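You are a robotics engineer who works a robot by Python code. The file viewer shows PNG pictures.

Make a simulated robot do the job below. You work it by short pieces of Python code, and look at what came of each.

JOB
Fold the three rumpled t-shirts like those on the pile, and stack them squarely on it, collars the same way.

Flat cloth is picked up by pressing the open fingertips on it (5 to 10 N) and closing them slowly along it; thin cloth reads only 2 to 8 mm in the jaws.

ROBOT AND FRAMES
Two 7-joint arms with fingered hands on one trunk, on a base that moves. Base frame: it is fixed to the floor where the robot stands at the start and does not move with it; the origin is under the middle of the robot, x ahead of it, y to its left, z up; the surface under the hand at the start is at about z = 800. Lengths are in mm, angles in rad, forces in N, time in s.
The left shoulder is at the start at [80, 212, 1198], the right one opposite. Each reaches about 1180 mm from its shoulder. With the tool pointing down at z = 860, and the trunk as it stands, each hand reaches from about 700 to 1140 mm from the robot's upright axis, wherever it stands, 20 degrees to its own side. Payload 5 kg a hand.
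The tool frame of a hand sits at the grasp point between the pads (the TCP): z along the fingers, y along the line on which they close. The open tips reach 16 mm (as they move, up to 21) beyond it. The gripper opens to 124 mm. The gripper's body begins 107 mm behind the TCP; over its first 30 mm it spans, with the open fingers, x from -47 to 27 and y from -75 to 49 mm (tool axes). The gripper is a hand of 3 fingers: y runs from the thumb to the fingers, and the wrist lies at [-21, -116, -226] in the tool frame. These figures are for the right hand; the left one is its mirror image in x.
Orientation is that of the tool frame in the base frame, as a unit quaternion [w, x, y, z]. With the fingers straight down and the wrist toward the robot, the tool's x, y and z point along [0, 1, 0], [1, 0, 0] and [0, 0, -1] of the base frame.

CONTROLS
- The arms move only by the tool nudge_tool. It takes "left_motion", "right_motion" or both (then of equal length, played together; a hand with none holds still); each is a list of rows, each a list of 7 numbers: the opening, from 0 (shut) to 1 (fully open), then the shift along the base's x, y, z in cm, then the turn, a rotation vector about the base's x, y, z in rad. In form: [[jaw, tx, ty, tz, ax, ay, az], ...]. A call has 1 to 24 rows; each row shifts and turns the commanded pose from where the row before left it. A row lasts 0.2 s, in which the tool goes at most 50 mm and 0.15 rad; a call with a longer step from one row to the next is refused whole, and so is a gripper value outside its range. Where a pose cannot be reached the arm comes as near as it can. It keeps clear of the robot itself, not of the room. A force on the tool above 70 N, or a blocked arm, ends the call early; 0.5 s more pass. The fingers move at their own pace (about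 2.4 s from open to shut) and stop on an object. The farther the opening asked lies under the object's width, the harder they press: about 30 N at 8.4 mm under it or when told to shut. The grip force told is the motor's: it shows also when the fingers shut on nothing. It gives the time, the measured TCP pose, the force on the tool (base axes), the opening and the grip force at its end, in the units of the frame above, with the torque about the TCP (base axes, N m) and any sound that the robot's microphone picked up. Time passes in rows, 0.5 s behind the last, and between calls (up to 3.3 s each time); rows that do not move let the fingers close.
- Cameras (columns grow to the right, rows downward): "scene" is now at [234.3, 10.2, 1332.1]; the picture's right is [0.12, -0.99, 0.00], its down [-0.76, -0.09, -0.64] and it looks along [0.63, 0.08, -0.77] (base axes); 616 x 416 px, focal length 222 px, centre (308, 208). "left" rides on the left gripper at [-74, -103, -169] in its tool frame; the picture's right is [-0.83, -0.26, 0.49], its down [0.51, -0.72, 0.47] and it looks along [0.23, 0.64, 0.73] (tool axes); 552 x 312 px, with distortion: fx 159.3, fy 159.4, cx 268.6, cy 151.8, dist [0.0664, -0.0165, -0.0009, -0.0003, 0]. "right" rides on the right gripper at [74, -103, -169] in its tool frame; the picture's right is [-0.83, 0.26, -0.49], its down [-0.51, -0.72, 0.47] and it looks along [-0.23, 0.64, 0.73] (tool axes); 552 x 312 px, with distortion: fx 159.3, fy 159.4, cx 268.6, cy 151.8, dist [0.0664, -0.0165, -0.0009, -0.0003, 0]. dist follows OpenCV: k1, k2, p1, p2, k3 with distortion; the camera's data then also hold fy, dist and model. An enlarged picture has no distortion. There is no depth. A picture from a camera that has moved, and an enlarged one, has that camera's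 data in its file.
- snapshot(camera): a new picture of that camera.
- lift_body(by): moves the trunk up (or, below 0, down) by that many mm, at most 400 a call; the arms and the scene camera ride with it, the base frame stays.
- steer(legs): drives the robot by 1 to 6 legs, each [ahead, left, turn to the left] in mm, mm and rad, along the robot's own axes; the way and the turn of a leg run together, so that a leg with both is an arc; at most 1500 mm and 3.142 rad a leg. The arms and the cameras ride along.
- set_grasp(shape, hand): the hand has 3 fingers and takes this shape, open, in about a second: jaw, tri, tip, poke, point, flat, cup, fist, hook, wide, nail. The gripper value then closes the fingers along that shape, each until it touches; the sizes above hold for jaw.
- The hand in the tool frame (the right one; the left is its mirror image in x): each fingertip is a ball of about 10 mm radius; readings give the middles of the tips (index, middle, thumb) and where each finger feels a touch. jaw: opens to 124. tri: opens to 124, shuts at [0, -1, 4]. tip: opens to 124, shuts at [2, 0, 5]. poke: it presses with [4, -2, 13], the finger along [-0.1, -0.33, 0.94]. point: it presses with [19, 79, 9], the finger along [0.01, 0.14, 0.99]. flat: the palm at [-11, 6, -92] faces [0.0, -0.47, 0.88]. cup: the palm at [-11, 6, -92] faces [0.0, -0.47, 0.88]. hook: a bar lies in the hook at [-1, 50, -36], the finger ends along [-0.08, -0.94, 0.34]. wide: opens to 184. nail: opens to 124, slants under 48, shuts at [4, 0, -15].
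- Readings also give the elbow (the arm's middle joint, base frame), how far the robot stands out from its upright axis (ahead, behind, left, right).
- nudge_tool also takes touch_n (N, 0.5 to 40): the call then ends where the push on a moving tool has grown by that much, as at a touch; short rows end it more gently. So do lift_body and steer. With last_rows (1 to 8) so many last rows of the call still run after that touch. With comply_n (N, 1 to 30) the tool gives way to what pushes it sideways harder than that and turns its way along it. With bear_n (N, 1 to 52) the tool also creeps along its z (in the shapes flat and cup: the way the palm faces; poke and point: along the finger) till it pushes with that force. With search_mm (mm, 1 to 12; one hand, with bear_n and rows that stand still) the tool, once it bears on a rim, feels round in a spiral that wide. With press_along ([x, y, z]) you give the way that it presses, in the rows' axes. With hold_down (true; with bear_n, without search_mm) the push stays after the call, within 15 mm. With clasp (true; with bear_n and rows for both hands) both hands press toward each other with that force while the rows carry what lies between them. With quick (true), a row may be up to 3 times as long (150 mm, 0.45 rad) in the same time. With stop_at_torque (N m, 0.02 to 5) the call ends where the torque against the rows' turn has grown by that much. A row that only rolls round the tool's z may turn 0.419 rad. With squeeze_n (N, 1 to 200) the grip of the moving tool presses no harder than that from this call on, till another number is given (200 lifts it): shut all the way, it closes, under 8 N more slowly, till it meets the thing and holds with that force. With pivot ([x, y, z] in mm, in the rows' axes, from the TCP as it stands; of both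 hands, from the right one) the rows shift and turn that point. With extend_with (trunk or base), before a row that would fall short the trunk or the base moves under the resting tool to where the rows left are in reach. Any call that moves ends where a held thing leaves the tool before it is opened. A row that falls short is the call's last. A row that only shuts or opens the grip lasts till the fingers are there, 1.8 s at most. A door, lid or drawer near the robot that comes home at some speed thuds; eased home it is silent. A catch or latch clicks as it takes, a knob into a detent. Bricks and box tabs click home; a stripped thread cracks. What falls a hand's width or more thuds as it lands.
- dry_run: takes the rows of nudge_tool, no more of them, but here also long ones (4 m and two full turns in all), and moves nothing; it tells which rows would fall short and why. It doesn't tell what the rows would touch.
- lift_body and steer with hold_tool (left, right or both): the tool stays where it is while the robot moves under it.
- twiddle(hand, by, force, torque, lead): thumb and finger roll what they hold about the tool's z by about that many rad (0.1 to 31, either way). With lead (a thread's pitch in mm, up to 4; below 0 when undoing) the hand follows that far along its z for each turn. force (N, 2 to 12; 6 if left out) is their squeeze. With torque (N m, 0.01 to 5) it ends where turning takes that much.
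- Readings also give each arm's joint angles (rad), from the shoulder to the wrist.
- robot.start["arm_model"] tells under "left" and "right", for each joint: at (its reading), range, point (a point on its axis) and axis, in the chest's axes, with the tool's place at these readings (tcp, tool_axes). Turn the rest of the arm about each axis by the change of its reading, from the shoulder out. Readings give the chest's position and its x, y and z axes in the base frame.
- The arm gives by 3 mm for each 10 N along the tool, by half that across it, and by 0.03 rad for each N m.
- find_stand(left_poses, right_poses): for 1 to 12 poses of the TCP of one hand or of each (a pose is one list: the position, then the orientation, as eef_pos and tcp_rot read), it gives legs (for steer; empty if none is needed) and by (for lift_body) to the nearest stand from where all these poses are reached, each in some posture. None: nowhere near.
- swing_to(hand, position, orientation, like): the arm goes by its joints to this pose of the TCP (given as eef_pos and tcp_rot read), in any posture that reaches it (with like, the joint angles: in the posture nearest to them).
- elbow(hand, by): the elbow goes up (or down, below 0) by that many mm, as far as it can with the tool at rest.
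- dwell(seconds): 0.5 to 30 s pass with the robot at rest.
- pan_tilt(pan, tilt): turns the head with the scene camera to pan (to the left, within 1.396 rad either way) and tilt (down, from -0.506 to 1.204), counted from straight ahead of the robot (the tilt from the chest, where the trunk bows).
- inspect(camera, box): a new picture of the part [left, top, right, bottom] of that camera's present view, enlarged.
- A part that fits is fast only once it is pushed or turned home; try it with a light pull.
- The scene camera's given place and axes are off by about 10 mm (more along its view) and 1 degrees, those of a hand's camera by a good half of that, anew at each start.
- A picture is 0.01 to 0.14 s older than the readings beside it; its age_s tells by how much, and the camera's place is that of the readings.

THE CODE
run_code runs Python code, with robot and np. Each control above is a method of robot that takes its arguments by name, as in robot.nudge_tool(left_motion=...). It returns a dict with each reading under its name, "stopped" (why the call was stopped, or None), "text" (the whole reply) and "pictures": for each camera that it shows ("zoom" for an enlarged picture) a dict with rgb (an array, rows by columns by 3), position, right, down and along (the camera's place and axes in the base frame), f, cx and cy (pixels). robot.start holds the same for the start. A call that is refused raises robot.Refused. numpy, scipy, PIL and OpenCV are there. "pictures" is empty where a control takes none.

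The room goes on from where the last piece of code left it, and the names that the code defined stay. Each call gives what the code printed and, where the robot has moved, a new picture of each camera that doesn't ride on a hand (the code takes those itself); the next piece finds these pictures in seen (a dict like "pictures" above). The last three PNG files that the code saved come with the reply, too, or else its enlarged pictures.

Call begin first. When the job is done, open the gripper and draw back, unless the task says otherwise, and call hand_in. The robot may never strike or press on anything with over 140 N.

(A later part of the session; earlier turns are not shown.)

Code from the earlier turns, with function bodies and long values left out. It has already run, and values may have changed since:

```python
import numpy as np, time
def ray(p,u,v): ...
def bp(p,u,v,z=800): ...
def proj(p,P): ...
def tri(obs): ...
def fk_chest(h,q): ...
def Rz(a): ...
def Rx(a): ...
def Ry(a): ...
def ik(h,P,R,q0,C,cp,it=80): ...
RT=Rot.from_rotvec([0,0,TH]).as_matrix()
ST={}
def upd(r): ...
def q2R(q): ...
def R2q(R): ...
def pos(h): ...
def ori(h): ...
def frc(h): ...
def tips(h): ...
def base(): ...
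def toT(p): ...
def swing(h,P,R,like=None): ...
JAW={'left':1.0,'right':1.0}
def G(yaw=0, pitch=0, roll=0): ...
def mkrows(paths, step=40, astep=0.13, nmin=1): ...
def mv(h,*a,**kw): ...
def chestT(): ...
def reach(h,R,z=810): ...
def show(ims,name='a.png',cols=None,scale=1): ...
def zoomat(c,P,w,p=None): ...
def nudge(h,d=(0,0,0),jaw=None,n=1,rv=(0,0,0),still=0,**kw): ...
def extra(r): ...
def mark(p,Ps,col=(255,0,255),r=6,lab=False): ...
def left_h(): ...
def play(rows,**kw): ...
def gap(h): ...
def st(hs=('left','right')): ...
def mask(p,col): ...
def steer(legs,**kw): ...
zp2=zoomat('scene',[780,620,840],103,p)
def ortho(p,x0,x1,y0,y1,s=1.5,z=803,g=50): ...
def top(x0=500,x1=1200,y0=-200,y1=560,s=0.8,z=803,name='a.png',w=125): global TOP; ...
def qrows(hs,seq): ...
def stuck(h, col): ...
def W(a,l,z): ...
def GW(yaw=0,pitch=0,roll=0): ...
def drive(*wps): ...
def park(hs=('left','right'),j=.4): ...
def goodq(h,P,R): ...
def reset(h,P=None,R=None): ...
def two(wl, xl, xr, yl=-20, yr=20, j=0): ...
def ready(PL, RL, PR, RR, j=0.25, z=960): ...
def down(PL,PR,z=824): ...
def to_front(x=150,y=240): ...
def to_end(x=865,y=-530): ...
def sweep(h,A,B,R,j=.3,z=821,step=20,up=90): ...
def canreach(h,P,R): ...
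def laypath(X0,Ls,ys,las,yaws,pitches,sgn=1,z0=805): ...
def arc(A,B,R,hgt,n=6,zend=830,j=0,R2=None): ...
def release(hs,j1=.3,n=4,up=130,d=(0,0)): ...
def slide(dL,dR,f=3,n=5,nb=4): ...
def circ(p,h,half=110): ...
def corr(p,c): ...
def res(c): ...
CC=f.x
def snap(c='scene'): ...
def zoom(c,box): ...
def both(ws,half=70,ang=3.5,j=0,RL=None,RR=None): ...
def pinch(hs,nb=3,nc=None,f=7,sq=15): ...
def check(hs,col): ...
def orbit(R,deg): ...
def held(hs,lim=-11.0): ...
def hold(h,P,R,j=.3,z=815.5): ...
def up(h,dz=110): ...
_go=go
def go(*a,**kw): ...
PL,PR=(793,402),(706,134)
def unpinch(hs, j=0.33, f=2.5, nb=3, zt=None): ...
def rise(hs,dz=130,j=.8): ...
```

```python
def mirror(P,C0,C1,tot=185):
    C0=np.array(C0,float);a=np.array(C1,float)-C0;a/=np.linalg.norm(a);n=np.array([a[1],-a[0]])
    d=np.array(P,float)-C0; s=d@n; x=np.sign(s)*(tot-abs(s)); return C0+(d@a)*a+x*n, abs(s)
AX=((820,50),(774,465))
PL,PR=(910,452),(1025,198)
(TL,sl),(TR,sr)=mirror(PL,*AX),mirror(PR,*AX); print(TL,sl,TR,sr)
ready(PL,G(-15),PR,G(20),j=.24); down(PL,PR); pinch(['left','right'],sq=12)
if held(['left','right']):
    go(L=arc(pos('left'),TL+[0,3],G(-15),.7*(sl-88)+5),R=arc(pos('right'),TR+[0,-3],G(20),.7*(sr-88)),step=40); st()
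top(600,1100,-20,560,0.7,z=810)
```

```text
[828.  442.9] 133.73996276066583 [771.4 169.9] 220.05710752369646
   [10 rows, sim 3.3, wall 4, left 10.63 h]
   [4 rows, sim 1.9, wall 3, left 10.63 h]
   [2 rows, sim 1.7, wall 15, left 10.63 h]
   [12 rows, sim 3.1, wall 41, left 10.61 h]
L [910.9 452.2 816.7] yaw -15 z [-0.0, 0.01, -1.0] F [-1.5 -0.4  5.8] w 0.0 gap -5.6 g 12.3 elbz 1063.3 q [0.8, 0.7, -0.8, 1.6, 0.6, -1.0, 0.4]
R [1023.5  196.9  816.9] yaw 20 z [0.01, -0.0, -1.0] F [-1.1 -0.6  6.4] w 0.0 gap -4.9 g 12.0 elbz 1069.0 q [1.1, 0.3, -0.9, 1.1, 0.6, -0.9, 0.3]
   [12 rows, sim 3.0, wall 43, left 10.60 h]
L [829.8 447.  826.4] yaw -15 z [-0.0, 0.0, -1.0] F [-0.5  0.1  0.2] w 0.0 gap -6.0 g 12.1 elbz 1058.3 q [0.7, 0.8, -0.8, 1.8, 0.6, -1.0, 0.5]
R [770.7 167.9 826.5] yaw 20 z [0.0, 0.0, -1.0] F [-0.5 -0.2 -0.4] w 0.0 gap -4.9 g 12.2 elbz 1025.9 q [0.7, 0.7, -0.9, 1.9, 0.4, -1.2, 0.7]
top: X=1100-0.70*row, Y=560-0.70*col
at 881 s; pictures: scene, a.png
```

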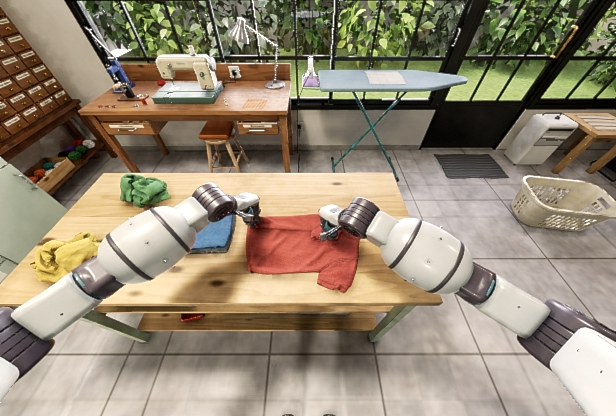

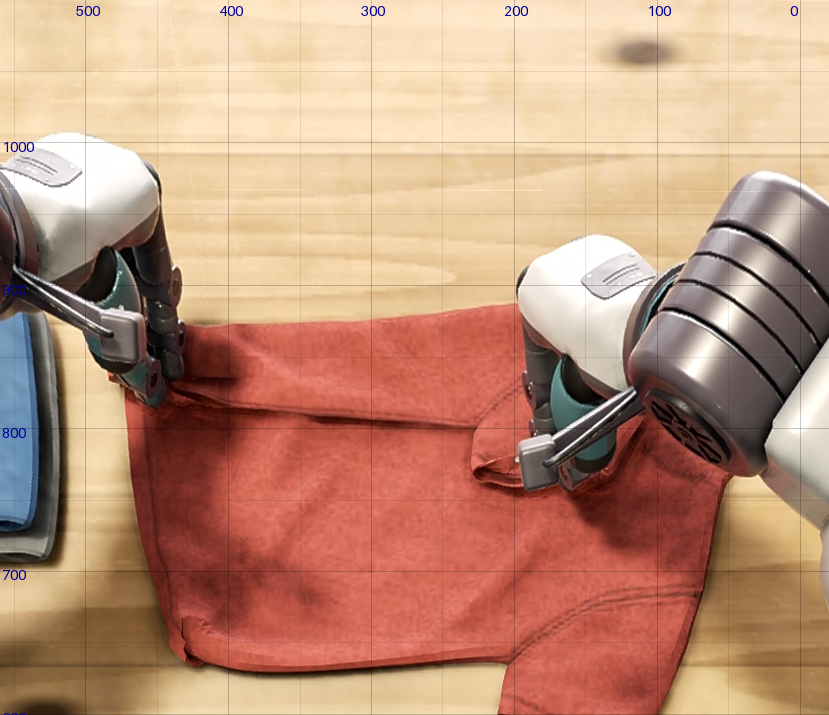

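```python
release(['left','right'],j1=.3)
go(L=([800,620,1080],G(-25),.8),R=([750,-150,1080],G(25),.8),step=48)
if check(['left','right'],'red'): top(540,1000,-20,560,0.6,z=809)
```

```text
[10 rows, sim 5.0, wall 29, left 10.59 h]
   [8 rows, sim 2.2, wall 3, left 10.59 h]
top: X=1000-0.60*row, Y=560-0.60*col
at 888 s; pictures: scene, a.png
```

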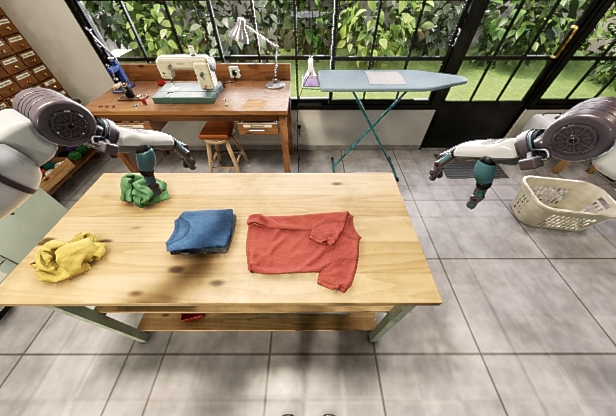

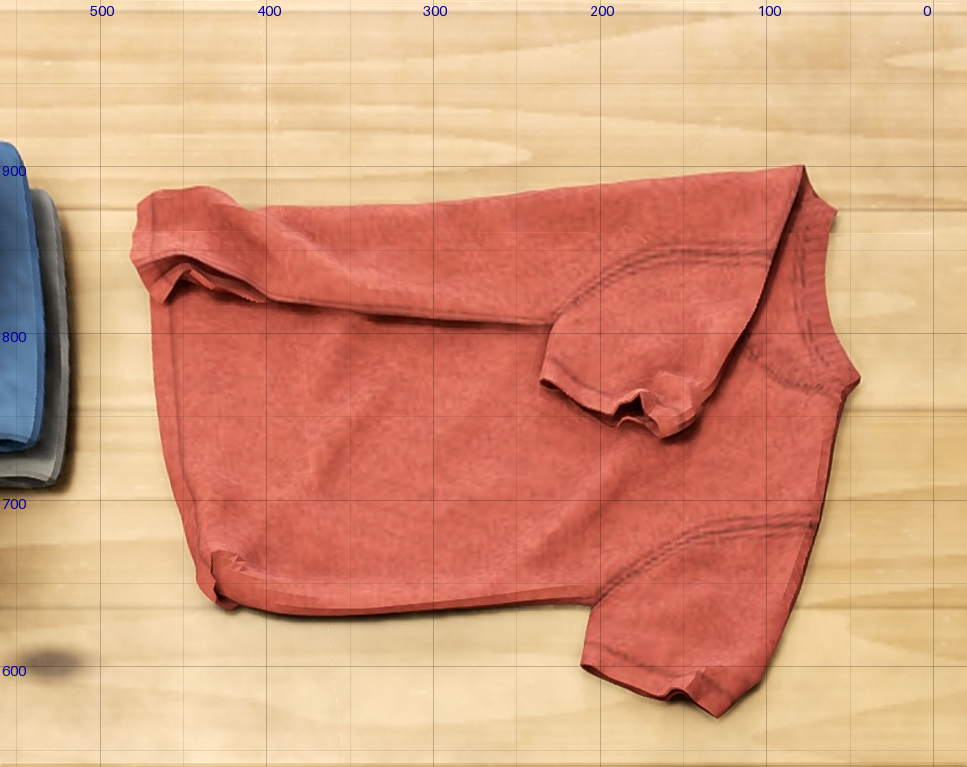

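```python
AX=((815,55),(782,450))
PL,PR=(651,404),(597,138)
(TL,sl),(TR,sr)=mirror(PL,*AX),mirror(PR,*AX); print(TL,sl,TR,sr)
ready(PL,G(-25),PR,G(25),j=.24); down(PL,PR); pinch(['left','right'],sq=12)
if held(['left','right']):
    go(L=arc(pos('left'),TL+[0,4],G(-25),.7*(sl-88)+5),R=arc(pos('right'),TR+[0,-3],G(25),.7*(sr-88),zend=836),step=40); st()
top(600,1000,-20,560,0.7,z=810)
```

```text
[734.5 411. ] 134.37490843780583 [831.8 157.6] 210.33307345377295
   [7 rows, sim 2.0, wall 4, left 10.58 h]
   > right hand out of reach, approached as far as the arm can: row 7 (row 7: joint 4 at its end (1 is at the shoulder); short by 48.0 mm and 0.0 rad)
!! off right [ 23.3 -40.1   2.1]
   [4 rows, sim 1.3, wall 2, left 10.58 h]
   [2 rows, sim 0.9, wall 5, left 10.58 h]
   [12 rows, sim 2.9, wall 49, left 10.57 h]
L [652.4 403.6 816.6] yaw -25 z [0.0, -0.0, -1.0] F [1.  0.6 5.9] w 0.2 gap -4.5 g 12.4 elbz 1079.1 q [0.5, 0.9, -0.9, 2.2, 0.4, -1.0, 0.7]
R [598.  139.5 817.2] yaw 25 z [-0.01, 0.01, -1.0] F [-0.   1.6  6.5] w 0.0 gap -4.2 g 11.9 elbz 1049.4 q [0.5, 0.9, -1.0, 2.3, 0.3, -1.1, 0.8]
   [12 rows, sim 3.0, wall 84, left 10.54 h]
L [732.3 415.1 826.3] yaw -25 z [-0.01, -0.0, -1.0] F [ 0.1 -2.1  0.2] w 0.2 gap -5.7 g 12.1 elbz 1076.0 q [0.6, 0.9, -0.9, 2.0, 0.6, -1.0, 0.5]
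R [830.3 153.4 833.2] yaw 25 z [-0.0, -0.0, -1.0] F [-0.4  0.3  0.6] w 0.0 gap -4.3 g 11.5 elbz 1043.0 q [0.8, 0.6, -0.9, 1.8, 0.6, -1.1, 0.5]
top: X=1000-0.70*row, Y=560-0.70*col
at 899 s; pictures: scene, a.png
```

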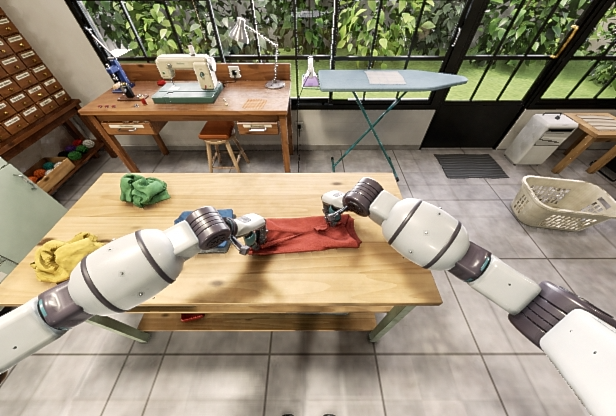

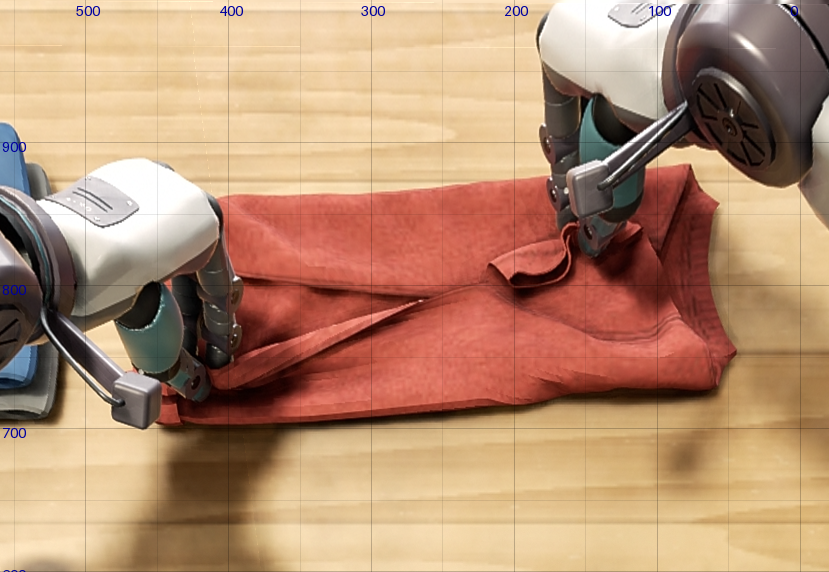

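```python
go(L=([722,416,826],None,0),R=([812,152,833],None,0),step=10)
release(['left','right'],j1=.3)
go(L=([800,620,1080],G(-25),.8),R=([750,-150,1080],G(25),.8),step=48)
if check(['left','right'],'red'): top(640,960,-20,560,0.55,z=811)
```

```text
[2 rows, sim 1.1, wall 21, left 10.53 h]
   [10 rows, sim 4.4, wall 67, left 10.51 h]
   [7 rows, sim 2.0, wall 3, left 10.51 h]
top: X=960-0.55*row, Y=560-0.55*col
at 906 s; pictures: scene, a.png
```

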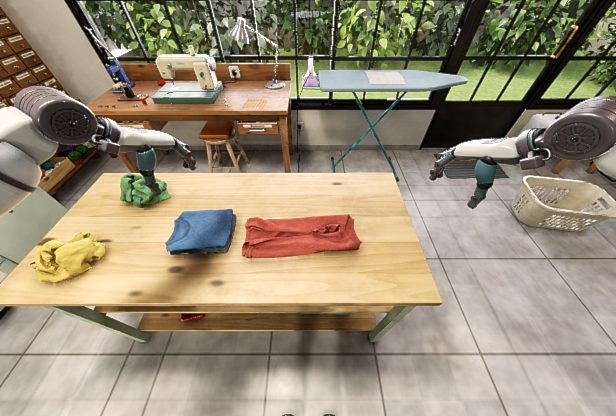

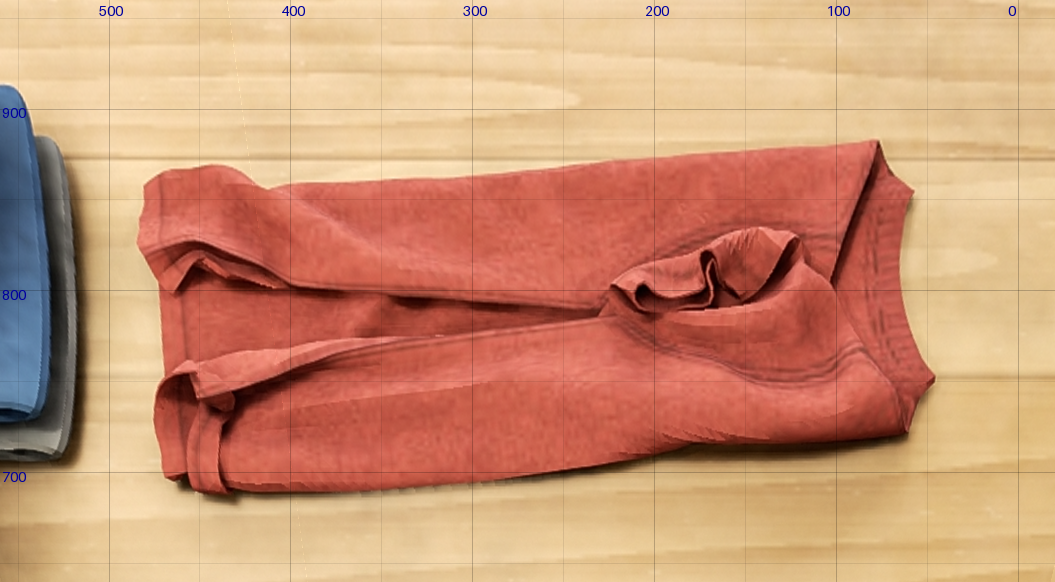

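```python
ready((715,440),G(-25),(775,165),G(35),j=.05)
sweep('right',(772,163),(858,173),G(35),j=.05,z=834)
go(R=([750,-100,1080],G(25),.3),step=48)
sweep('left',(712,436),(785,446),G(-30),j=.05,z=828)
sweep('left',(862,452),(795,446),G(-30),j=.05,z=829)
go(L=([800,620,1080],G(-25),.3),step=48)
top(640,960,-20,560,0.55,z=811)
```

```text
[7 rows, sim 1.9, wall 3, left 10.50 h]
   [5 rows, sim 1.5, wall 2, left 10.50 h]
   [2 rows, sim 0.8, wall 6, left 10.50 h]
   [6 rows, sim 1.7, wall 25, left 10.49 h]
   [2 rows, sim 0.9, wall 4, left 10.49 h]
   [7 rows, sim 2.5, wall 3, left 10.49 h]
   [5 rows, sim 1.5, wall 2, left 10.49 h]
   [2 rows, sim 0.8, wall 5, left 10.49 h]
   [5 rows, sim 1.5, wall 14, left 10.49 h]
   [2 rows, sim 1.0, wall 2, left 10.49 h]
   [4 rows, sim 1.3, wall 2, left 10.49 h]
   [2 rows, sim 0.8, wall 4, left 10.48 h]
   [5 rows, sim 1.4, wall 11, left 10.48 h]
   [2 rows, sim 0.9, wall 5, left 10.48 h]
   [5 rows, sim 1.6, wall 2, left 10.48 h]
top: X=960-0.55*row, Y=560-0.55*col
at 926 s; pictures: scene, a.png
```

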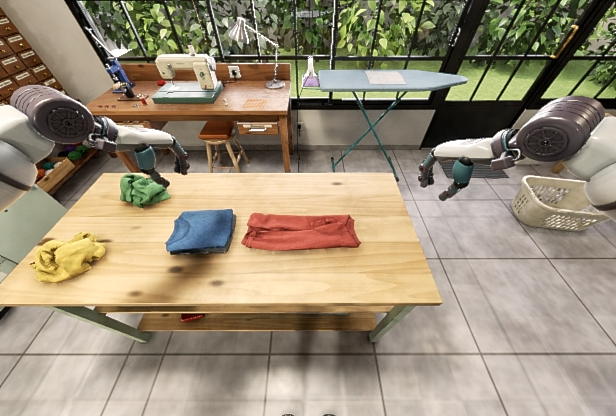

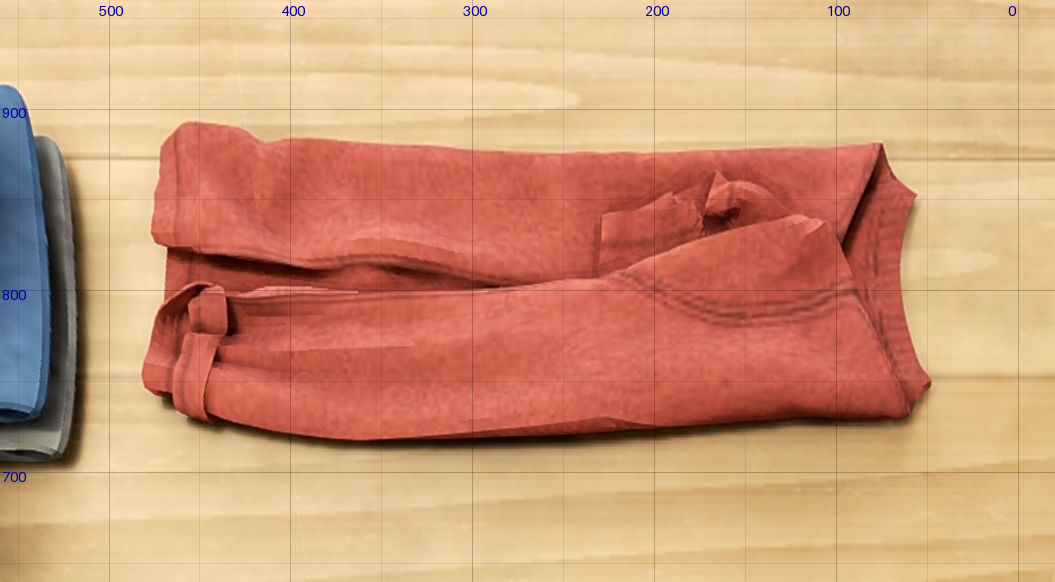

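```python
def spread(spec,f=2.0,z=828,nb=5,n=6):
    # spec: hand -> (x,y,yaw,j0,j1,dx)
    K=lambda h:'L' if h=='left' else 'R'
    go(step=48,**{K(h):[([s[0],s[1],1000],G(s[2]),s[3]),([s[0],s[1],880],G(s[2]),s[3])] for h,s in spec.items()})
    go(step=28,**{K(h):[([s[0],s[1],z],None,None)] for h,s in spec.items()})
    rows={}
    for h,s in spec.items():
        v=[float(a) for a in RT@np.array([s[5],0,0.])/10/n]
        rows[h]=[[s[3],0,0,0,0,0,0]]*nb+[[s[3]+(s[4]-s[3])*(k+1)/n]+v+[0,0,0] for k in range(n)]+[[s[4],0,0,0,0,0,0]]
    play(rows,bear_n=f); st(list(spec))
    go(step=30,**{K(h):[(pos(h)+[0,0,90],None,None)] for h in spec})
spread({'right':(806,104,6,.5,.75,-11),'left':(800,290,-15,.5,.68,-6)})
go(R=([750,-100,1080],G(25),.3),step=48)
spread({'left':(812,425,-8,.5,.75,-10)})
go(L=([800,620,1080],G(-25),.3),step=48)
top(640,960,-20,560,0.55,z=811)
```

```text
[11 rows, sim 3.4, wall 4, left 10.47 h]
   [2 rows, sim 1.1, wall 5, left 10.47 h]
   [12 rows, sim 2.9, wall 26, left 10.46 h]
R [794.9 103.3 819.1] yaw 6 z [0.0, 0.0, -1.0] F [ 0.2  0.8 -0.2] w 91.2 gap 95.6 g 0.1 elbz 1046.3 q [0.7, 0.7, -1.0, 1.9, 0.4, -1.2, 0.9]
L [792.5 290.5 820.5] yaw -15 z [-0.01, 0.01, -1.0] F [-0.4  0.9  3. ] w 85.6 gap 86.5 g 0.0 elbz 1030.4 q [0.8, 0.6, -1.0, 1.9, 0.4, -1.2, 0.8]
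   [3 rows, sim 1.6, wall 9, left 10.46 h]
   [6 rows, sim 2.0, wall 2, left 10.46 h]
   [7 rows, sim 2.0, wall 2, left 10.46 h]
   [2 rows, sim 0.8, wall 3, left 10.46 h]
   [12 rows, sim 2.9, wall 25, left 10.45 h]
L [801.6 424.7 821.5] yaw -8 z [0.0, -0.0, -1.0] F [ 0.7  0.1 -0.2] w 94.5 gap 97.4 g 4.1 elbz 1063.8 q [0.7, 0.8, -0.9, 1.9, 0.4, -1.1, 0.8]
   [3 rows, sim 1.0, wall 7, left 10.45 h]
   > stopped in row 3 (left hand): the held thing left the tool; the commanded pose is now the measured one
!! off left [  2.2   0.9 -59. ]
   [2 rows, sim 0.9, wall 3, left 10.45 h]
   [6 rows, sim 1.8, wall 2, left 10.45 h]
top: X=960-0.55*row, Y=560-0.55*col
at 947 s; pictures: scene, a.png
```

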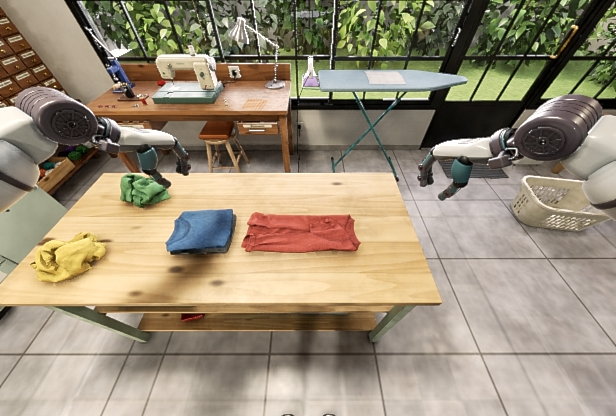

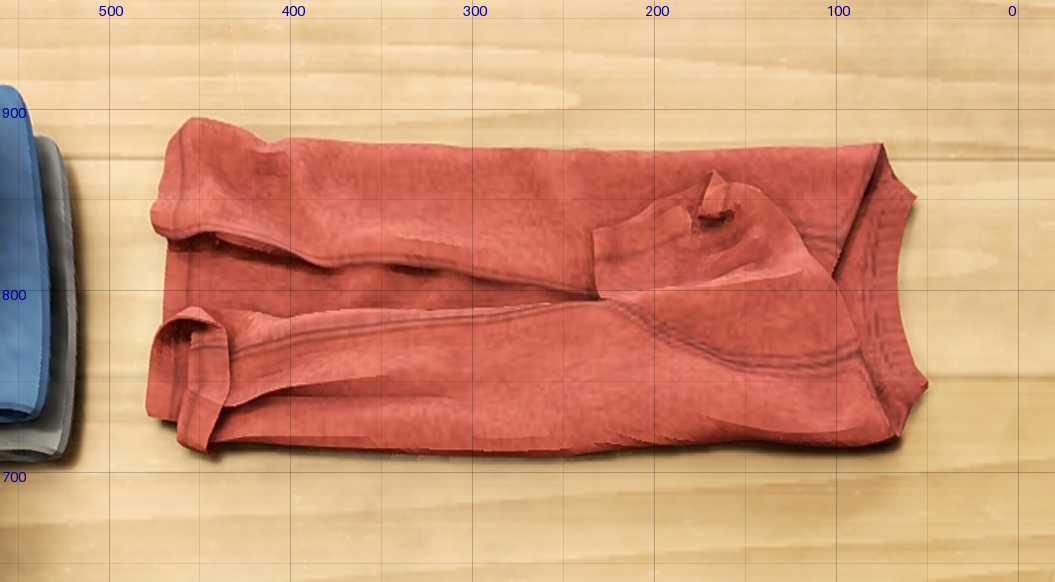

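```python
go(L=(W(600,380,1100),GW(-40),.42),R=(W(600,-380,1100),GW(40),.42),step=48)
drive((190,530,0))
def inline(PL,PR,j,yl=-88,yr=88,z=830):
    go(L=([PL[0],PL[1]+100,1050],G(yl),j),R=([PR[0],PR[1]-100,1050],G(yr),j),step=48)
    ready((PL[0],PL[1]+80),G(yl),(PR[0],PR[1]-80),G(yr),j=j)
    go(L=([PL[0],PL[1],z+55],G(yl),j),R=([PR[0],PR[1],z+55],G(yr),j),step=40)
    go(L=([PL[0],PL[1],z],None,j),R=([PR[0],PR[1],z],None,j),step=28)
inline((861,430),(737,430),.42)
pinch(['left','right'],nb=4,f=9,sq=16)
go(**both([(799,434,860),(799,450,900)],half=62,ang=0),step=30); st()
p=snap(); q=zoomat('scene',[800,400,860],150,p); show([q,zoomat('left',[800,440,870],260),zoomat('right',[800,390,860],300)],cols=2)
```

```text
[3 rows, sim 1.1, wall 1, left 10.44 h]
   [steer sim 3.3 wall 3] [193.8 532.3   0.3]
   [9 rows, sim 3.2, wall 4, left 10.44 h]
   [1 rows, sim 0.8, wall 1, left 10.44 h]
   [5 rows, sim 1.6, wall 2, left 10.43 h]
   [2 rows, sim 1.0, wall 5, left 10.43 h]
   [18 rows, sim 4.2, wall 104, left 10.40 h]
L [862.1 427.7 817.9] yaw -88 z [0.01, -0.0, -1.0] F [ 0.3 -2.5  8.6] w 2.5 gap -3.7 g 16.2 elbz 1058.4 q [1.0, 0.3, -1.1, 1.3, 1.3, -1.1, -0.8]
R [739.  428.7 818. ] yaw 88 z [0.01, -0.01, -1.0] F [-0.4 -2.3  8.6] w 1.6 gap 4.7 g 16.4 elbz 1068.9 q [0.8, 0.8, -1.0, 1.8, 1.4, -1.1, -0.8]
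   [4 rows, sim 1.9, wall 41, left 10.39 h]
L [861.  452.9 895.6] yaw -88 z [0.01, 0.0, -1.0] F [-0.5  0.1  0.1] w 2.1 gap -3.7 g 16.4 elbz 1083.3 q [1.1, 0.4, -1.0, 1.5, 1.3, -1.2, -0.7]
R [735.3 451.5 895.7] yaw 88 z [0.0, 0.0, -1.0] F [ 0.8 -0.3  0.4] w 1.0 gap 5.0 g 15.8 elbz 1085.5 q [0.9, 0.8, -0.9, 1.9, 1.4, -1.2, -0.7]
at 964 s; pictures: scene, a.png
```

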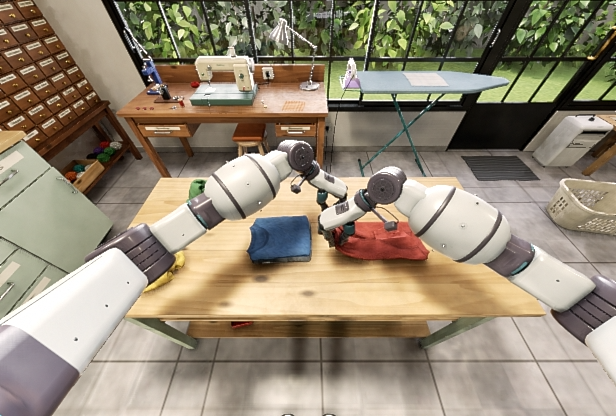

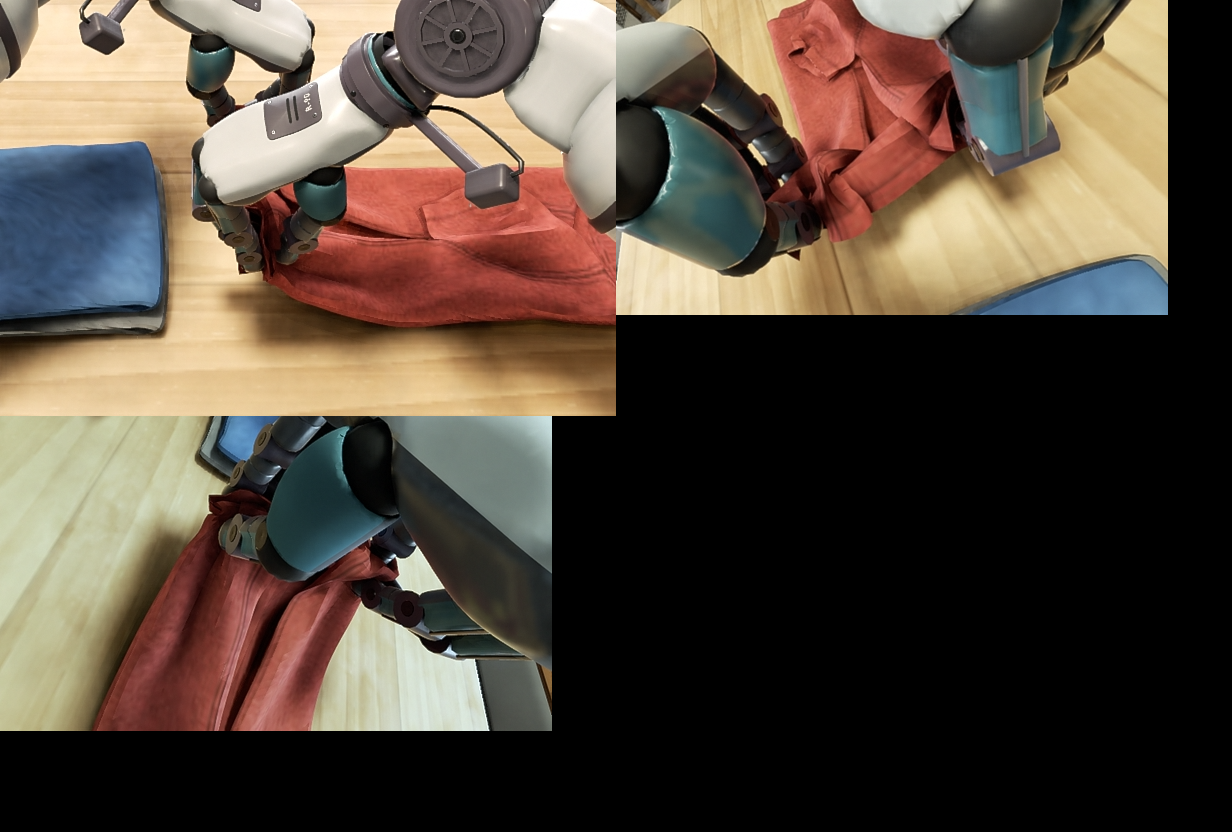

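```python
go(**both([(801,510,955),(801,578,985)],half=64,ang=2),step=30)
if held(['left','right']):
    go(**both([(798,632,950),(796,662,898),(795,668,868)],half=64,ang=3.5,RL=G(-86.5),RR=G(92)),step=30)
st()
p=snap(); q=zoomat('scene',[800,560,850],170,p); show([q,zoomat('left',[800,640,850],300),zoomat('right',[800,550,840],330)],cols=2)
top(640,960,200,800,0.6,z=840,name='b.png')
```

```text
[6 rows, sim 2.4, wall 34, left 10.38 h]
   [8 rows, sim 2.8, wall 36, left 10.37 h]
L [857.5 671.3 867.6] yaw -87 z [0.0, -0.0, -1.0] F [0.1 0.7 1.7] w 2.1 gap -5.4 g 16.0 elbz 1095.5 q [1.0, 0.7, -0.9, 1.5, 1.5, -1.2, -1.0]
R [730.  663.  869.2] yaw 92 z [0.0, 0.0, -1.0] F [0.3 0.3 0.2] w 1.0 gap 5.0 g 15.7 elbz 1035.5 q [0.9, 0.4, -1.1, 1.7, 1.2, -1.2, -0.5]
top: X=960-0.60*row, Y=800-0.60*col
at 969 s; pictures: scene, a.png, b.png
```

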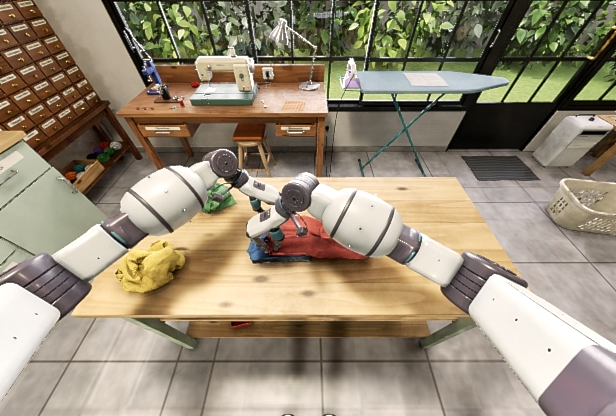

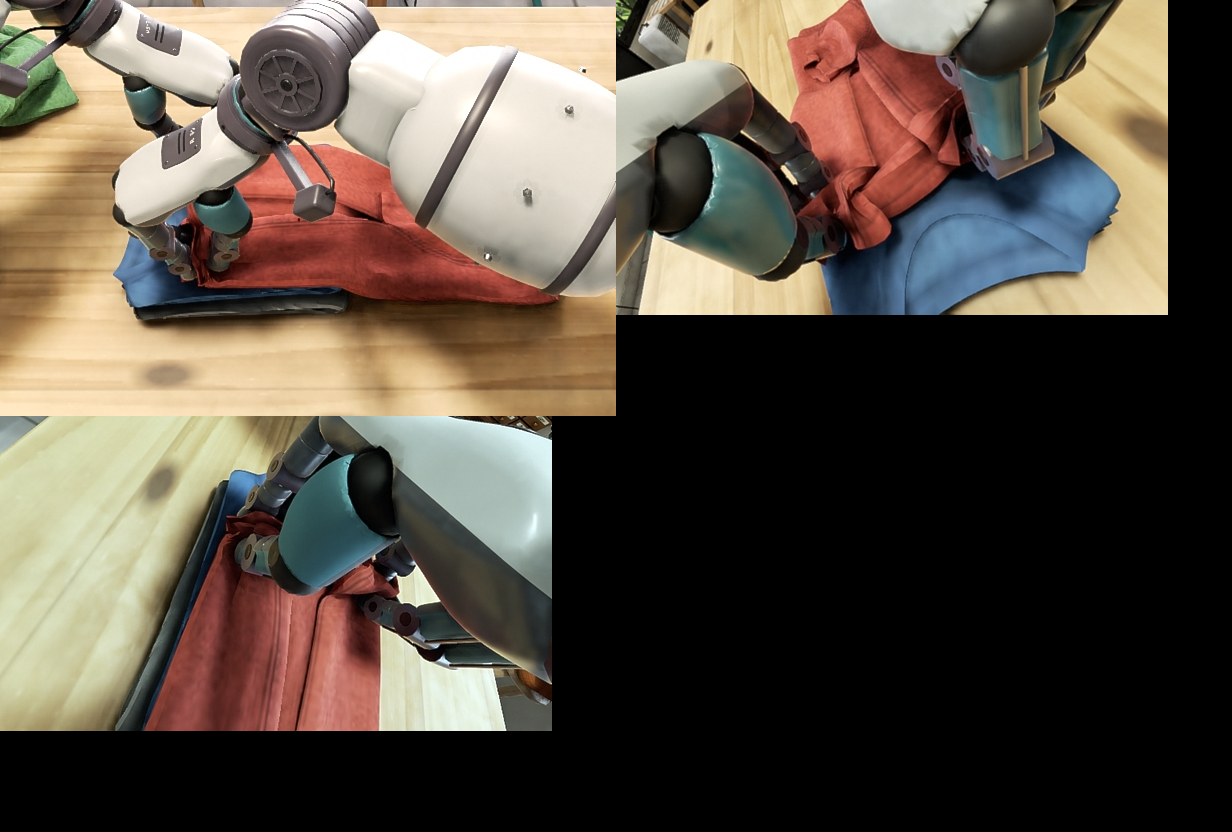

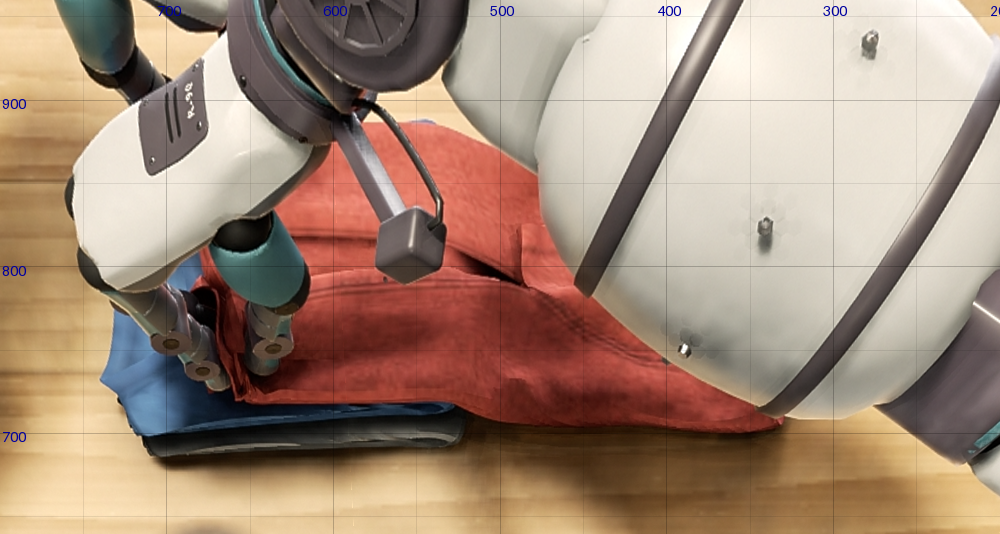

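```python
def unpinch2(hs,d,j=.42,f=2.0,nb=4,n=10):
    v=[float(a) for a in RT@np.array([d[0],d[1],0.])/10/n]
    rows={h:[[0.0,0,0,0,0,0,0]]*nb+[[0.03+(j-0.03)*(k+1)/n]+v+[0,0,0] for k in range(n)]+[[j,0,0,0,0,0,0]] for h in hs}
    r=play(rows,bear_n=f); st(hs); return r
go(**both([(793,680,870),(793,680,860)],half=64,ang=3.5),step=10); st()
unpinch2(['left','right'],(-1.5,25))
rise(['left','right'],dz=130,j=.6)
go(L=([860,950,1080],G(-50),.6),R=([730,250,1080],G(50),.6),step=48)
if check(['left','right'],'red'): 
    i1=top(640,960,200,800,0.6,z=845); i2=ortho(TOP,640,960,200,800,0.6,z=812); show([i1,i2],cols=1)
```

```text
[3 rows, sim 1.3, wall 16, left 10.35 h]
L [856.9 684.1 862. ] yaw -87 z [0.0, -0.0, -1.0] F [-1.3 -0.   5. ] w 2.2 gap -5.4 g 16.0 elbz 1092.6 q [1.0, 0.7, -0.9, 1.5, 1.5, -1.2, -1.0]
R [730.8 675.4 863.4] yaw 92 z [0.0, 0.0, -1.0] F [0.9 0.8 4. ] w 1.0 gap 5.1 g 15.6 elbz 1034.2 q [0.9, 0.4, -1.1, 1.7, 1.1, -1.2, -0.5]
   [15 rows, sim 3.5, wall 62, left 10.34 h]
L [855.  710.4 861.1] yaw -87 z [0.0, -0.01, -1.0] F [-0.4  2.6  5.9] w 55.9 gap 55.3 g 0.2 elbz 1095.0 q [0.9, 0.7, -0.9, 1.5, 1.5, -1.2, -1.0]
R [729.5 702.8 860.5] yaw 92 z [0.0, -0.0, -1.0] F [0.2 1.3 2.1] w 54.7 gap 56.7 g 0.2 elbz 1028.6 q [0.9, 0.3, -1.1, 1.7, 1.1, -1.2, -0.5]
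   [2 rows, sim 0.9, wall 15, left 10.33 h]
   [2 rows, sim 1.6, wall 8, left 10.33 h]
   [10 rows, sim 3.1, wall 4, left 10.33 h]
top: X=960-0.60*row, Y=800-0.60*col
at 979 s; pictures: scene, a.png
```

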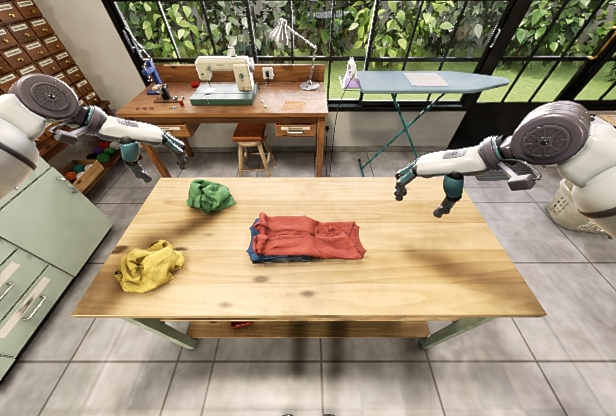

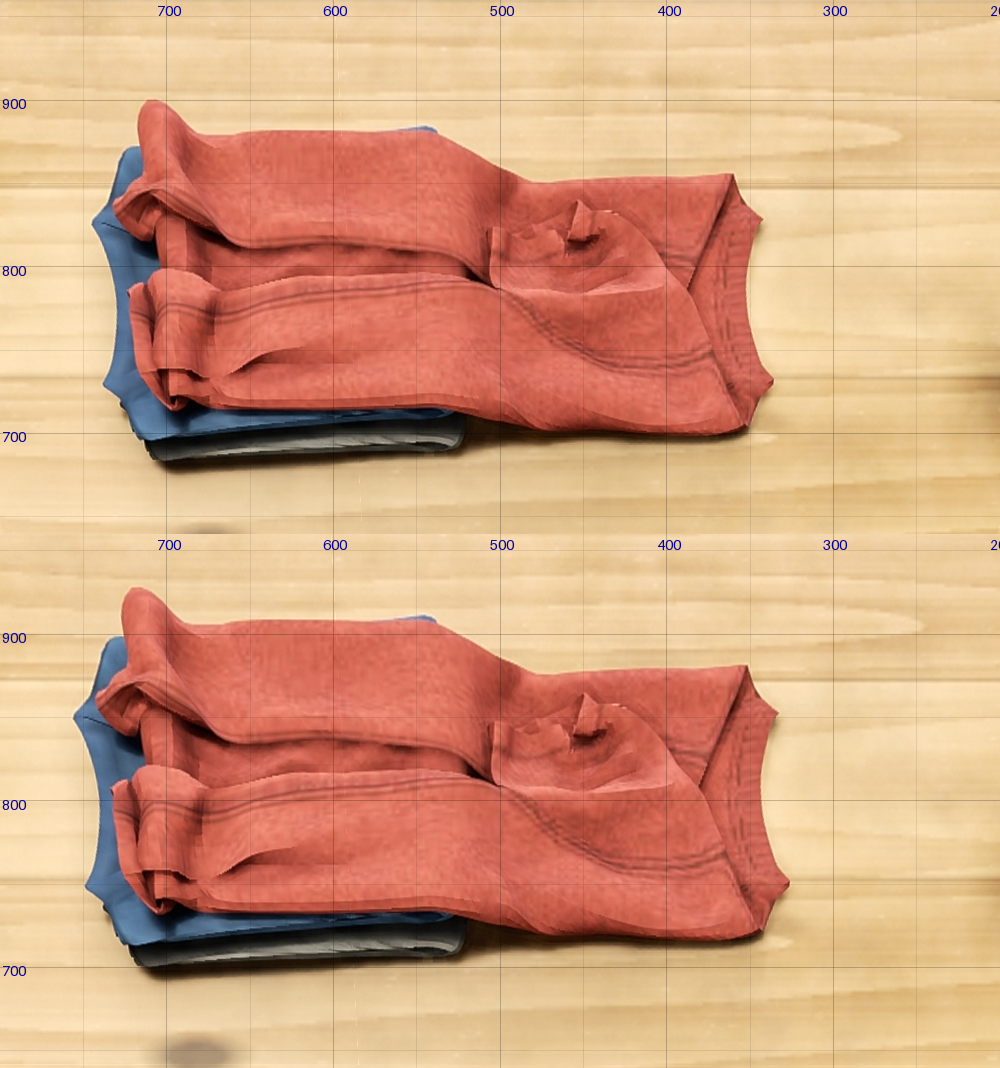

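```python
ready((800,860),G(-70,20),None,None,j=.05)
go(L=([800,850,880],G(-70,30),.05),step=48); st(['left']); a=zoomat('left',[790,705,855],200)
go(L=([700,830,880],G(-20,35),.05),step=48); st(['left']); b=zoomat('left',[790,705,855],200)
go(L=([800,950,1080],G(-40),.3),step=48)
c=zoomat('scene',[790,690,850],75)
show([a,b,c],cols=2,scale=1.2)
```

```text
[4 rows, sim 1.4, wall 2, left 10.32 h]
   [4 rows, sim 1.9, wall 2, left 10.32 h]
L [803.  849.  879.9] yaw -70 z [0.17, -0.47, -0.87] F [1.1 0.4 0.3] w 9.3 gap 7.2 g 0.0 elbz 1092.8 q [0.5, 1.0, -0.4, 1.5, 2.2, -1.0, -1.5]
   [7 rows, sim 2.6, wall 3, left 10.32 h]
L [697.5 829.6 880.1] yaw -20 z [0.54, -0.2, -0.82] F [ 0.3 -0.3  0.3] w 9.3 gap 7.2 g 0.1 elbz 1194.2 q [-0.1, 1.3, -0.5, 2.2, 2.3, 0.4, -1.3]
   [6 rows, sim 5.8, wall 6, left 10.32 h]
   > left hand out of reach, approached as far as the arm can: row 3 (row 3: joint 3, 5 at its end (1 is at the shoulder); short by 33.0 mm and 0.087 rad)
!! off left [ -63.3  -75.9 -126.2]
at 991 s; pictures: scene, a.png
```

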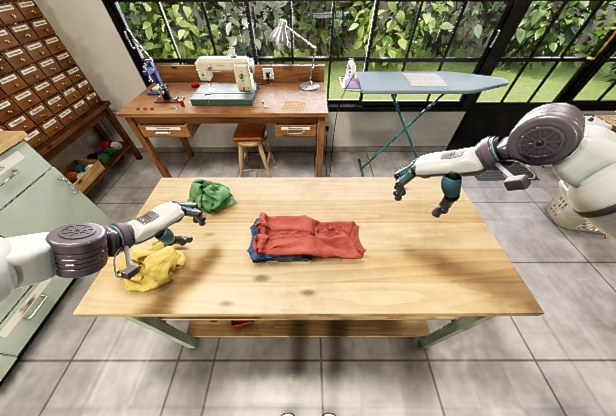

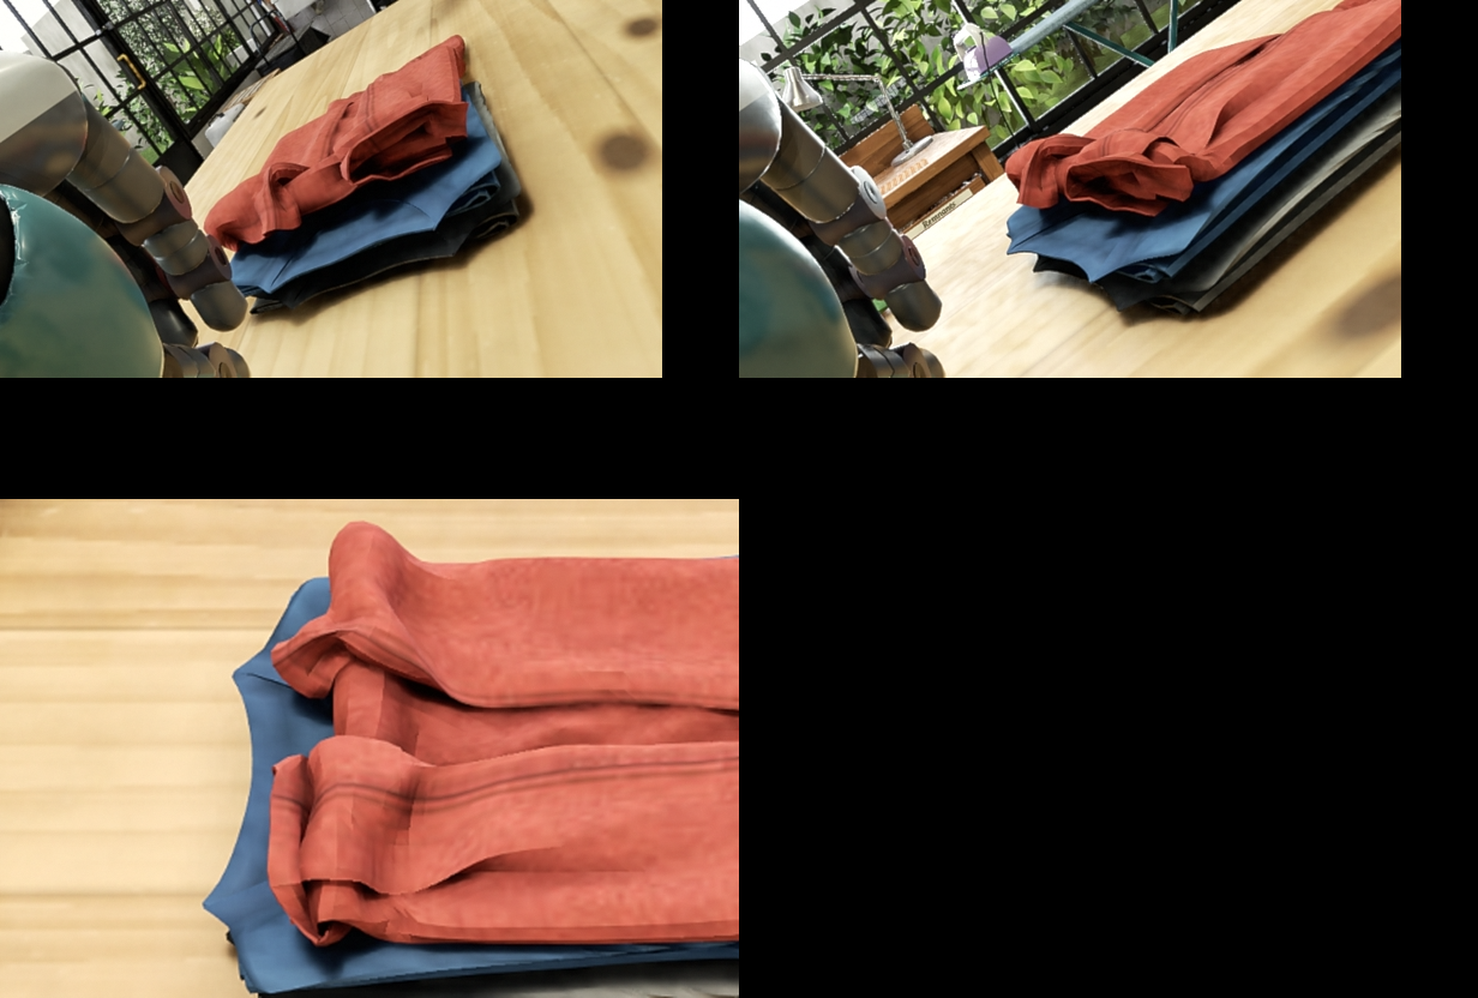

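```python
mv('left',(pos('left')+[0,-20,130],None,.7),step=40); st(['left'])
reset('left',[800,800,1150],G(-20)); st(['left'])
if ST['left_joint angles'][5]<-0.5:
    ready((793,680),G(0),(797,430),G(35),j=.7)
    hold('right',(797,435),G(35),j=.6,z=819.5)
    sweep('left',(795,655),(789,748),G(3.5,-1),j=.72,z=860,step=15)
    up('right')
    go(L=([860,950,1080],G(-40),.6),R=([730,250,1080],G(40),.6),step=48)
    top(640,960,280,800,0.55,z=845)
```

```text
[4 rows, sim 0.8, wall 1, left 10.31 h]
   > left hand out of reach, approached as far as the arm can: row 1 (row 1: joint 3, 5 at its end (1 is at the shoulder); short by 24.0 mm and 0.017 rad)
!! off left [   1.7   19.9 -121.3]
L [738.3 874.  962.5] yaw -28 z [0.36, -0.16, -0.92] F [ 0.4  0.3 -0.3] w 62.9 gap 66.9 g 0.0 elbz 1358.8 q [2.1, 1.5, -2.6, 2.2, 2.8, 0.3, -1.5]
L [ 799.2  799.1 1150.1] yaw -20 z [0.0, -0.0, -1.0] F [0.6 0.5 0.9] w 88.0 gap 86.8 g 0.1 elbz 1201.7 q [1.0, 1.0, -0.6, 2.2, 1.1, -1.4, 0.5]
   [5 rows, sim 2.1, wall 3, left 10.30 h]
   [5 rows, sim 1.5, wall 9, left 10.30 h]
   [2 rows, sim 1.3, wall 16, left 10.30 h]
   [2 rows, sim 0.9, wall 13, left 10.29 h]
hold right [796.6 434.8 822.1] [1.  0.3 3.5]
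   [4 rows, sim 2.0, wall 36, left 10.28 h]
   [2 rows, sim 0.9, wall 12, left 10.28 h]
   [9 rows, sim 2.3, wall 66, left 10.26 h]
   [2 rows, sim 1.4, wall 21, left 10.25 h]
   [3 rows, sim 1.2, wall 13, left 10.25 h]
   [6 rows, sim 2.0, wall 3, left 10.25 h]
top: X=960-0.55*row, Y=800-0.55*col
at 1012 s; pictures: scene, a.png
```

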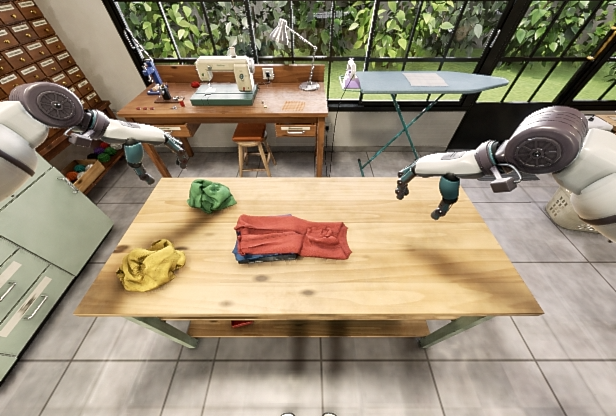

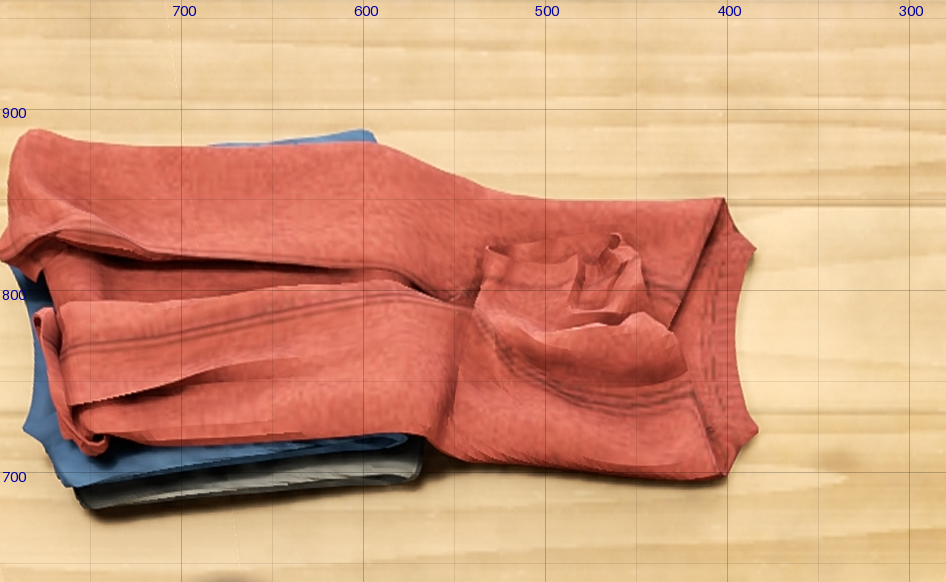

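```python
i1=ortho(TOP,660,920,480,820,0.4,z=835); i2=ortho([corr(zp2,CC)],660,920,480,820,0.4,z=835); show([i1,i2],cols=1)
```

```text
at 1012 s; pictures: a.png
```

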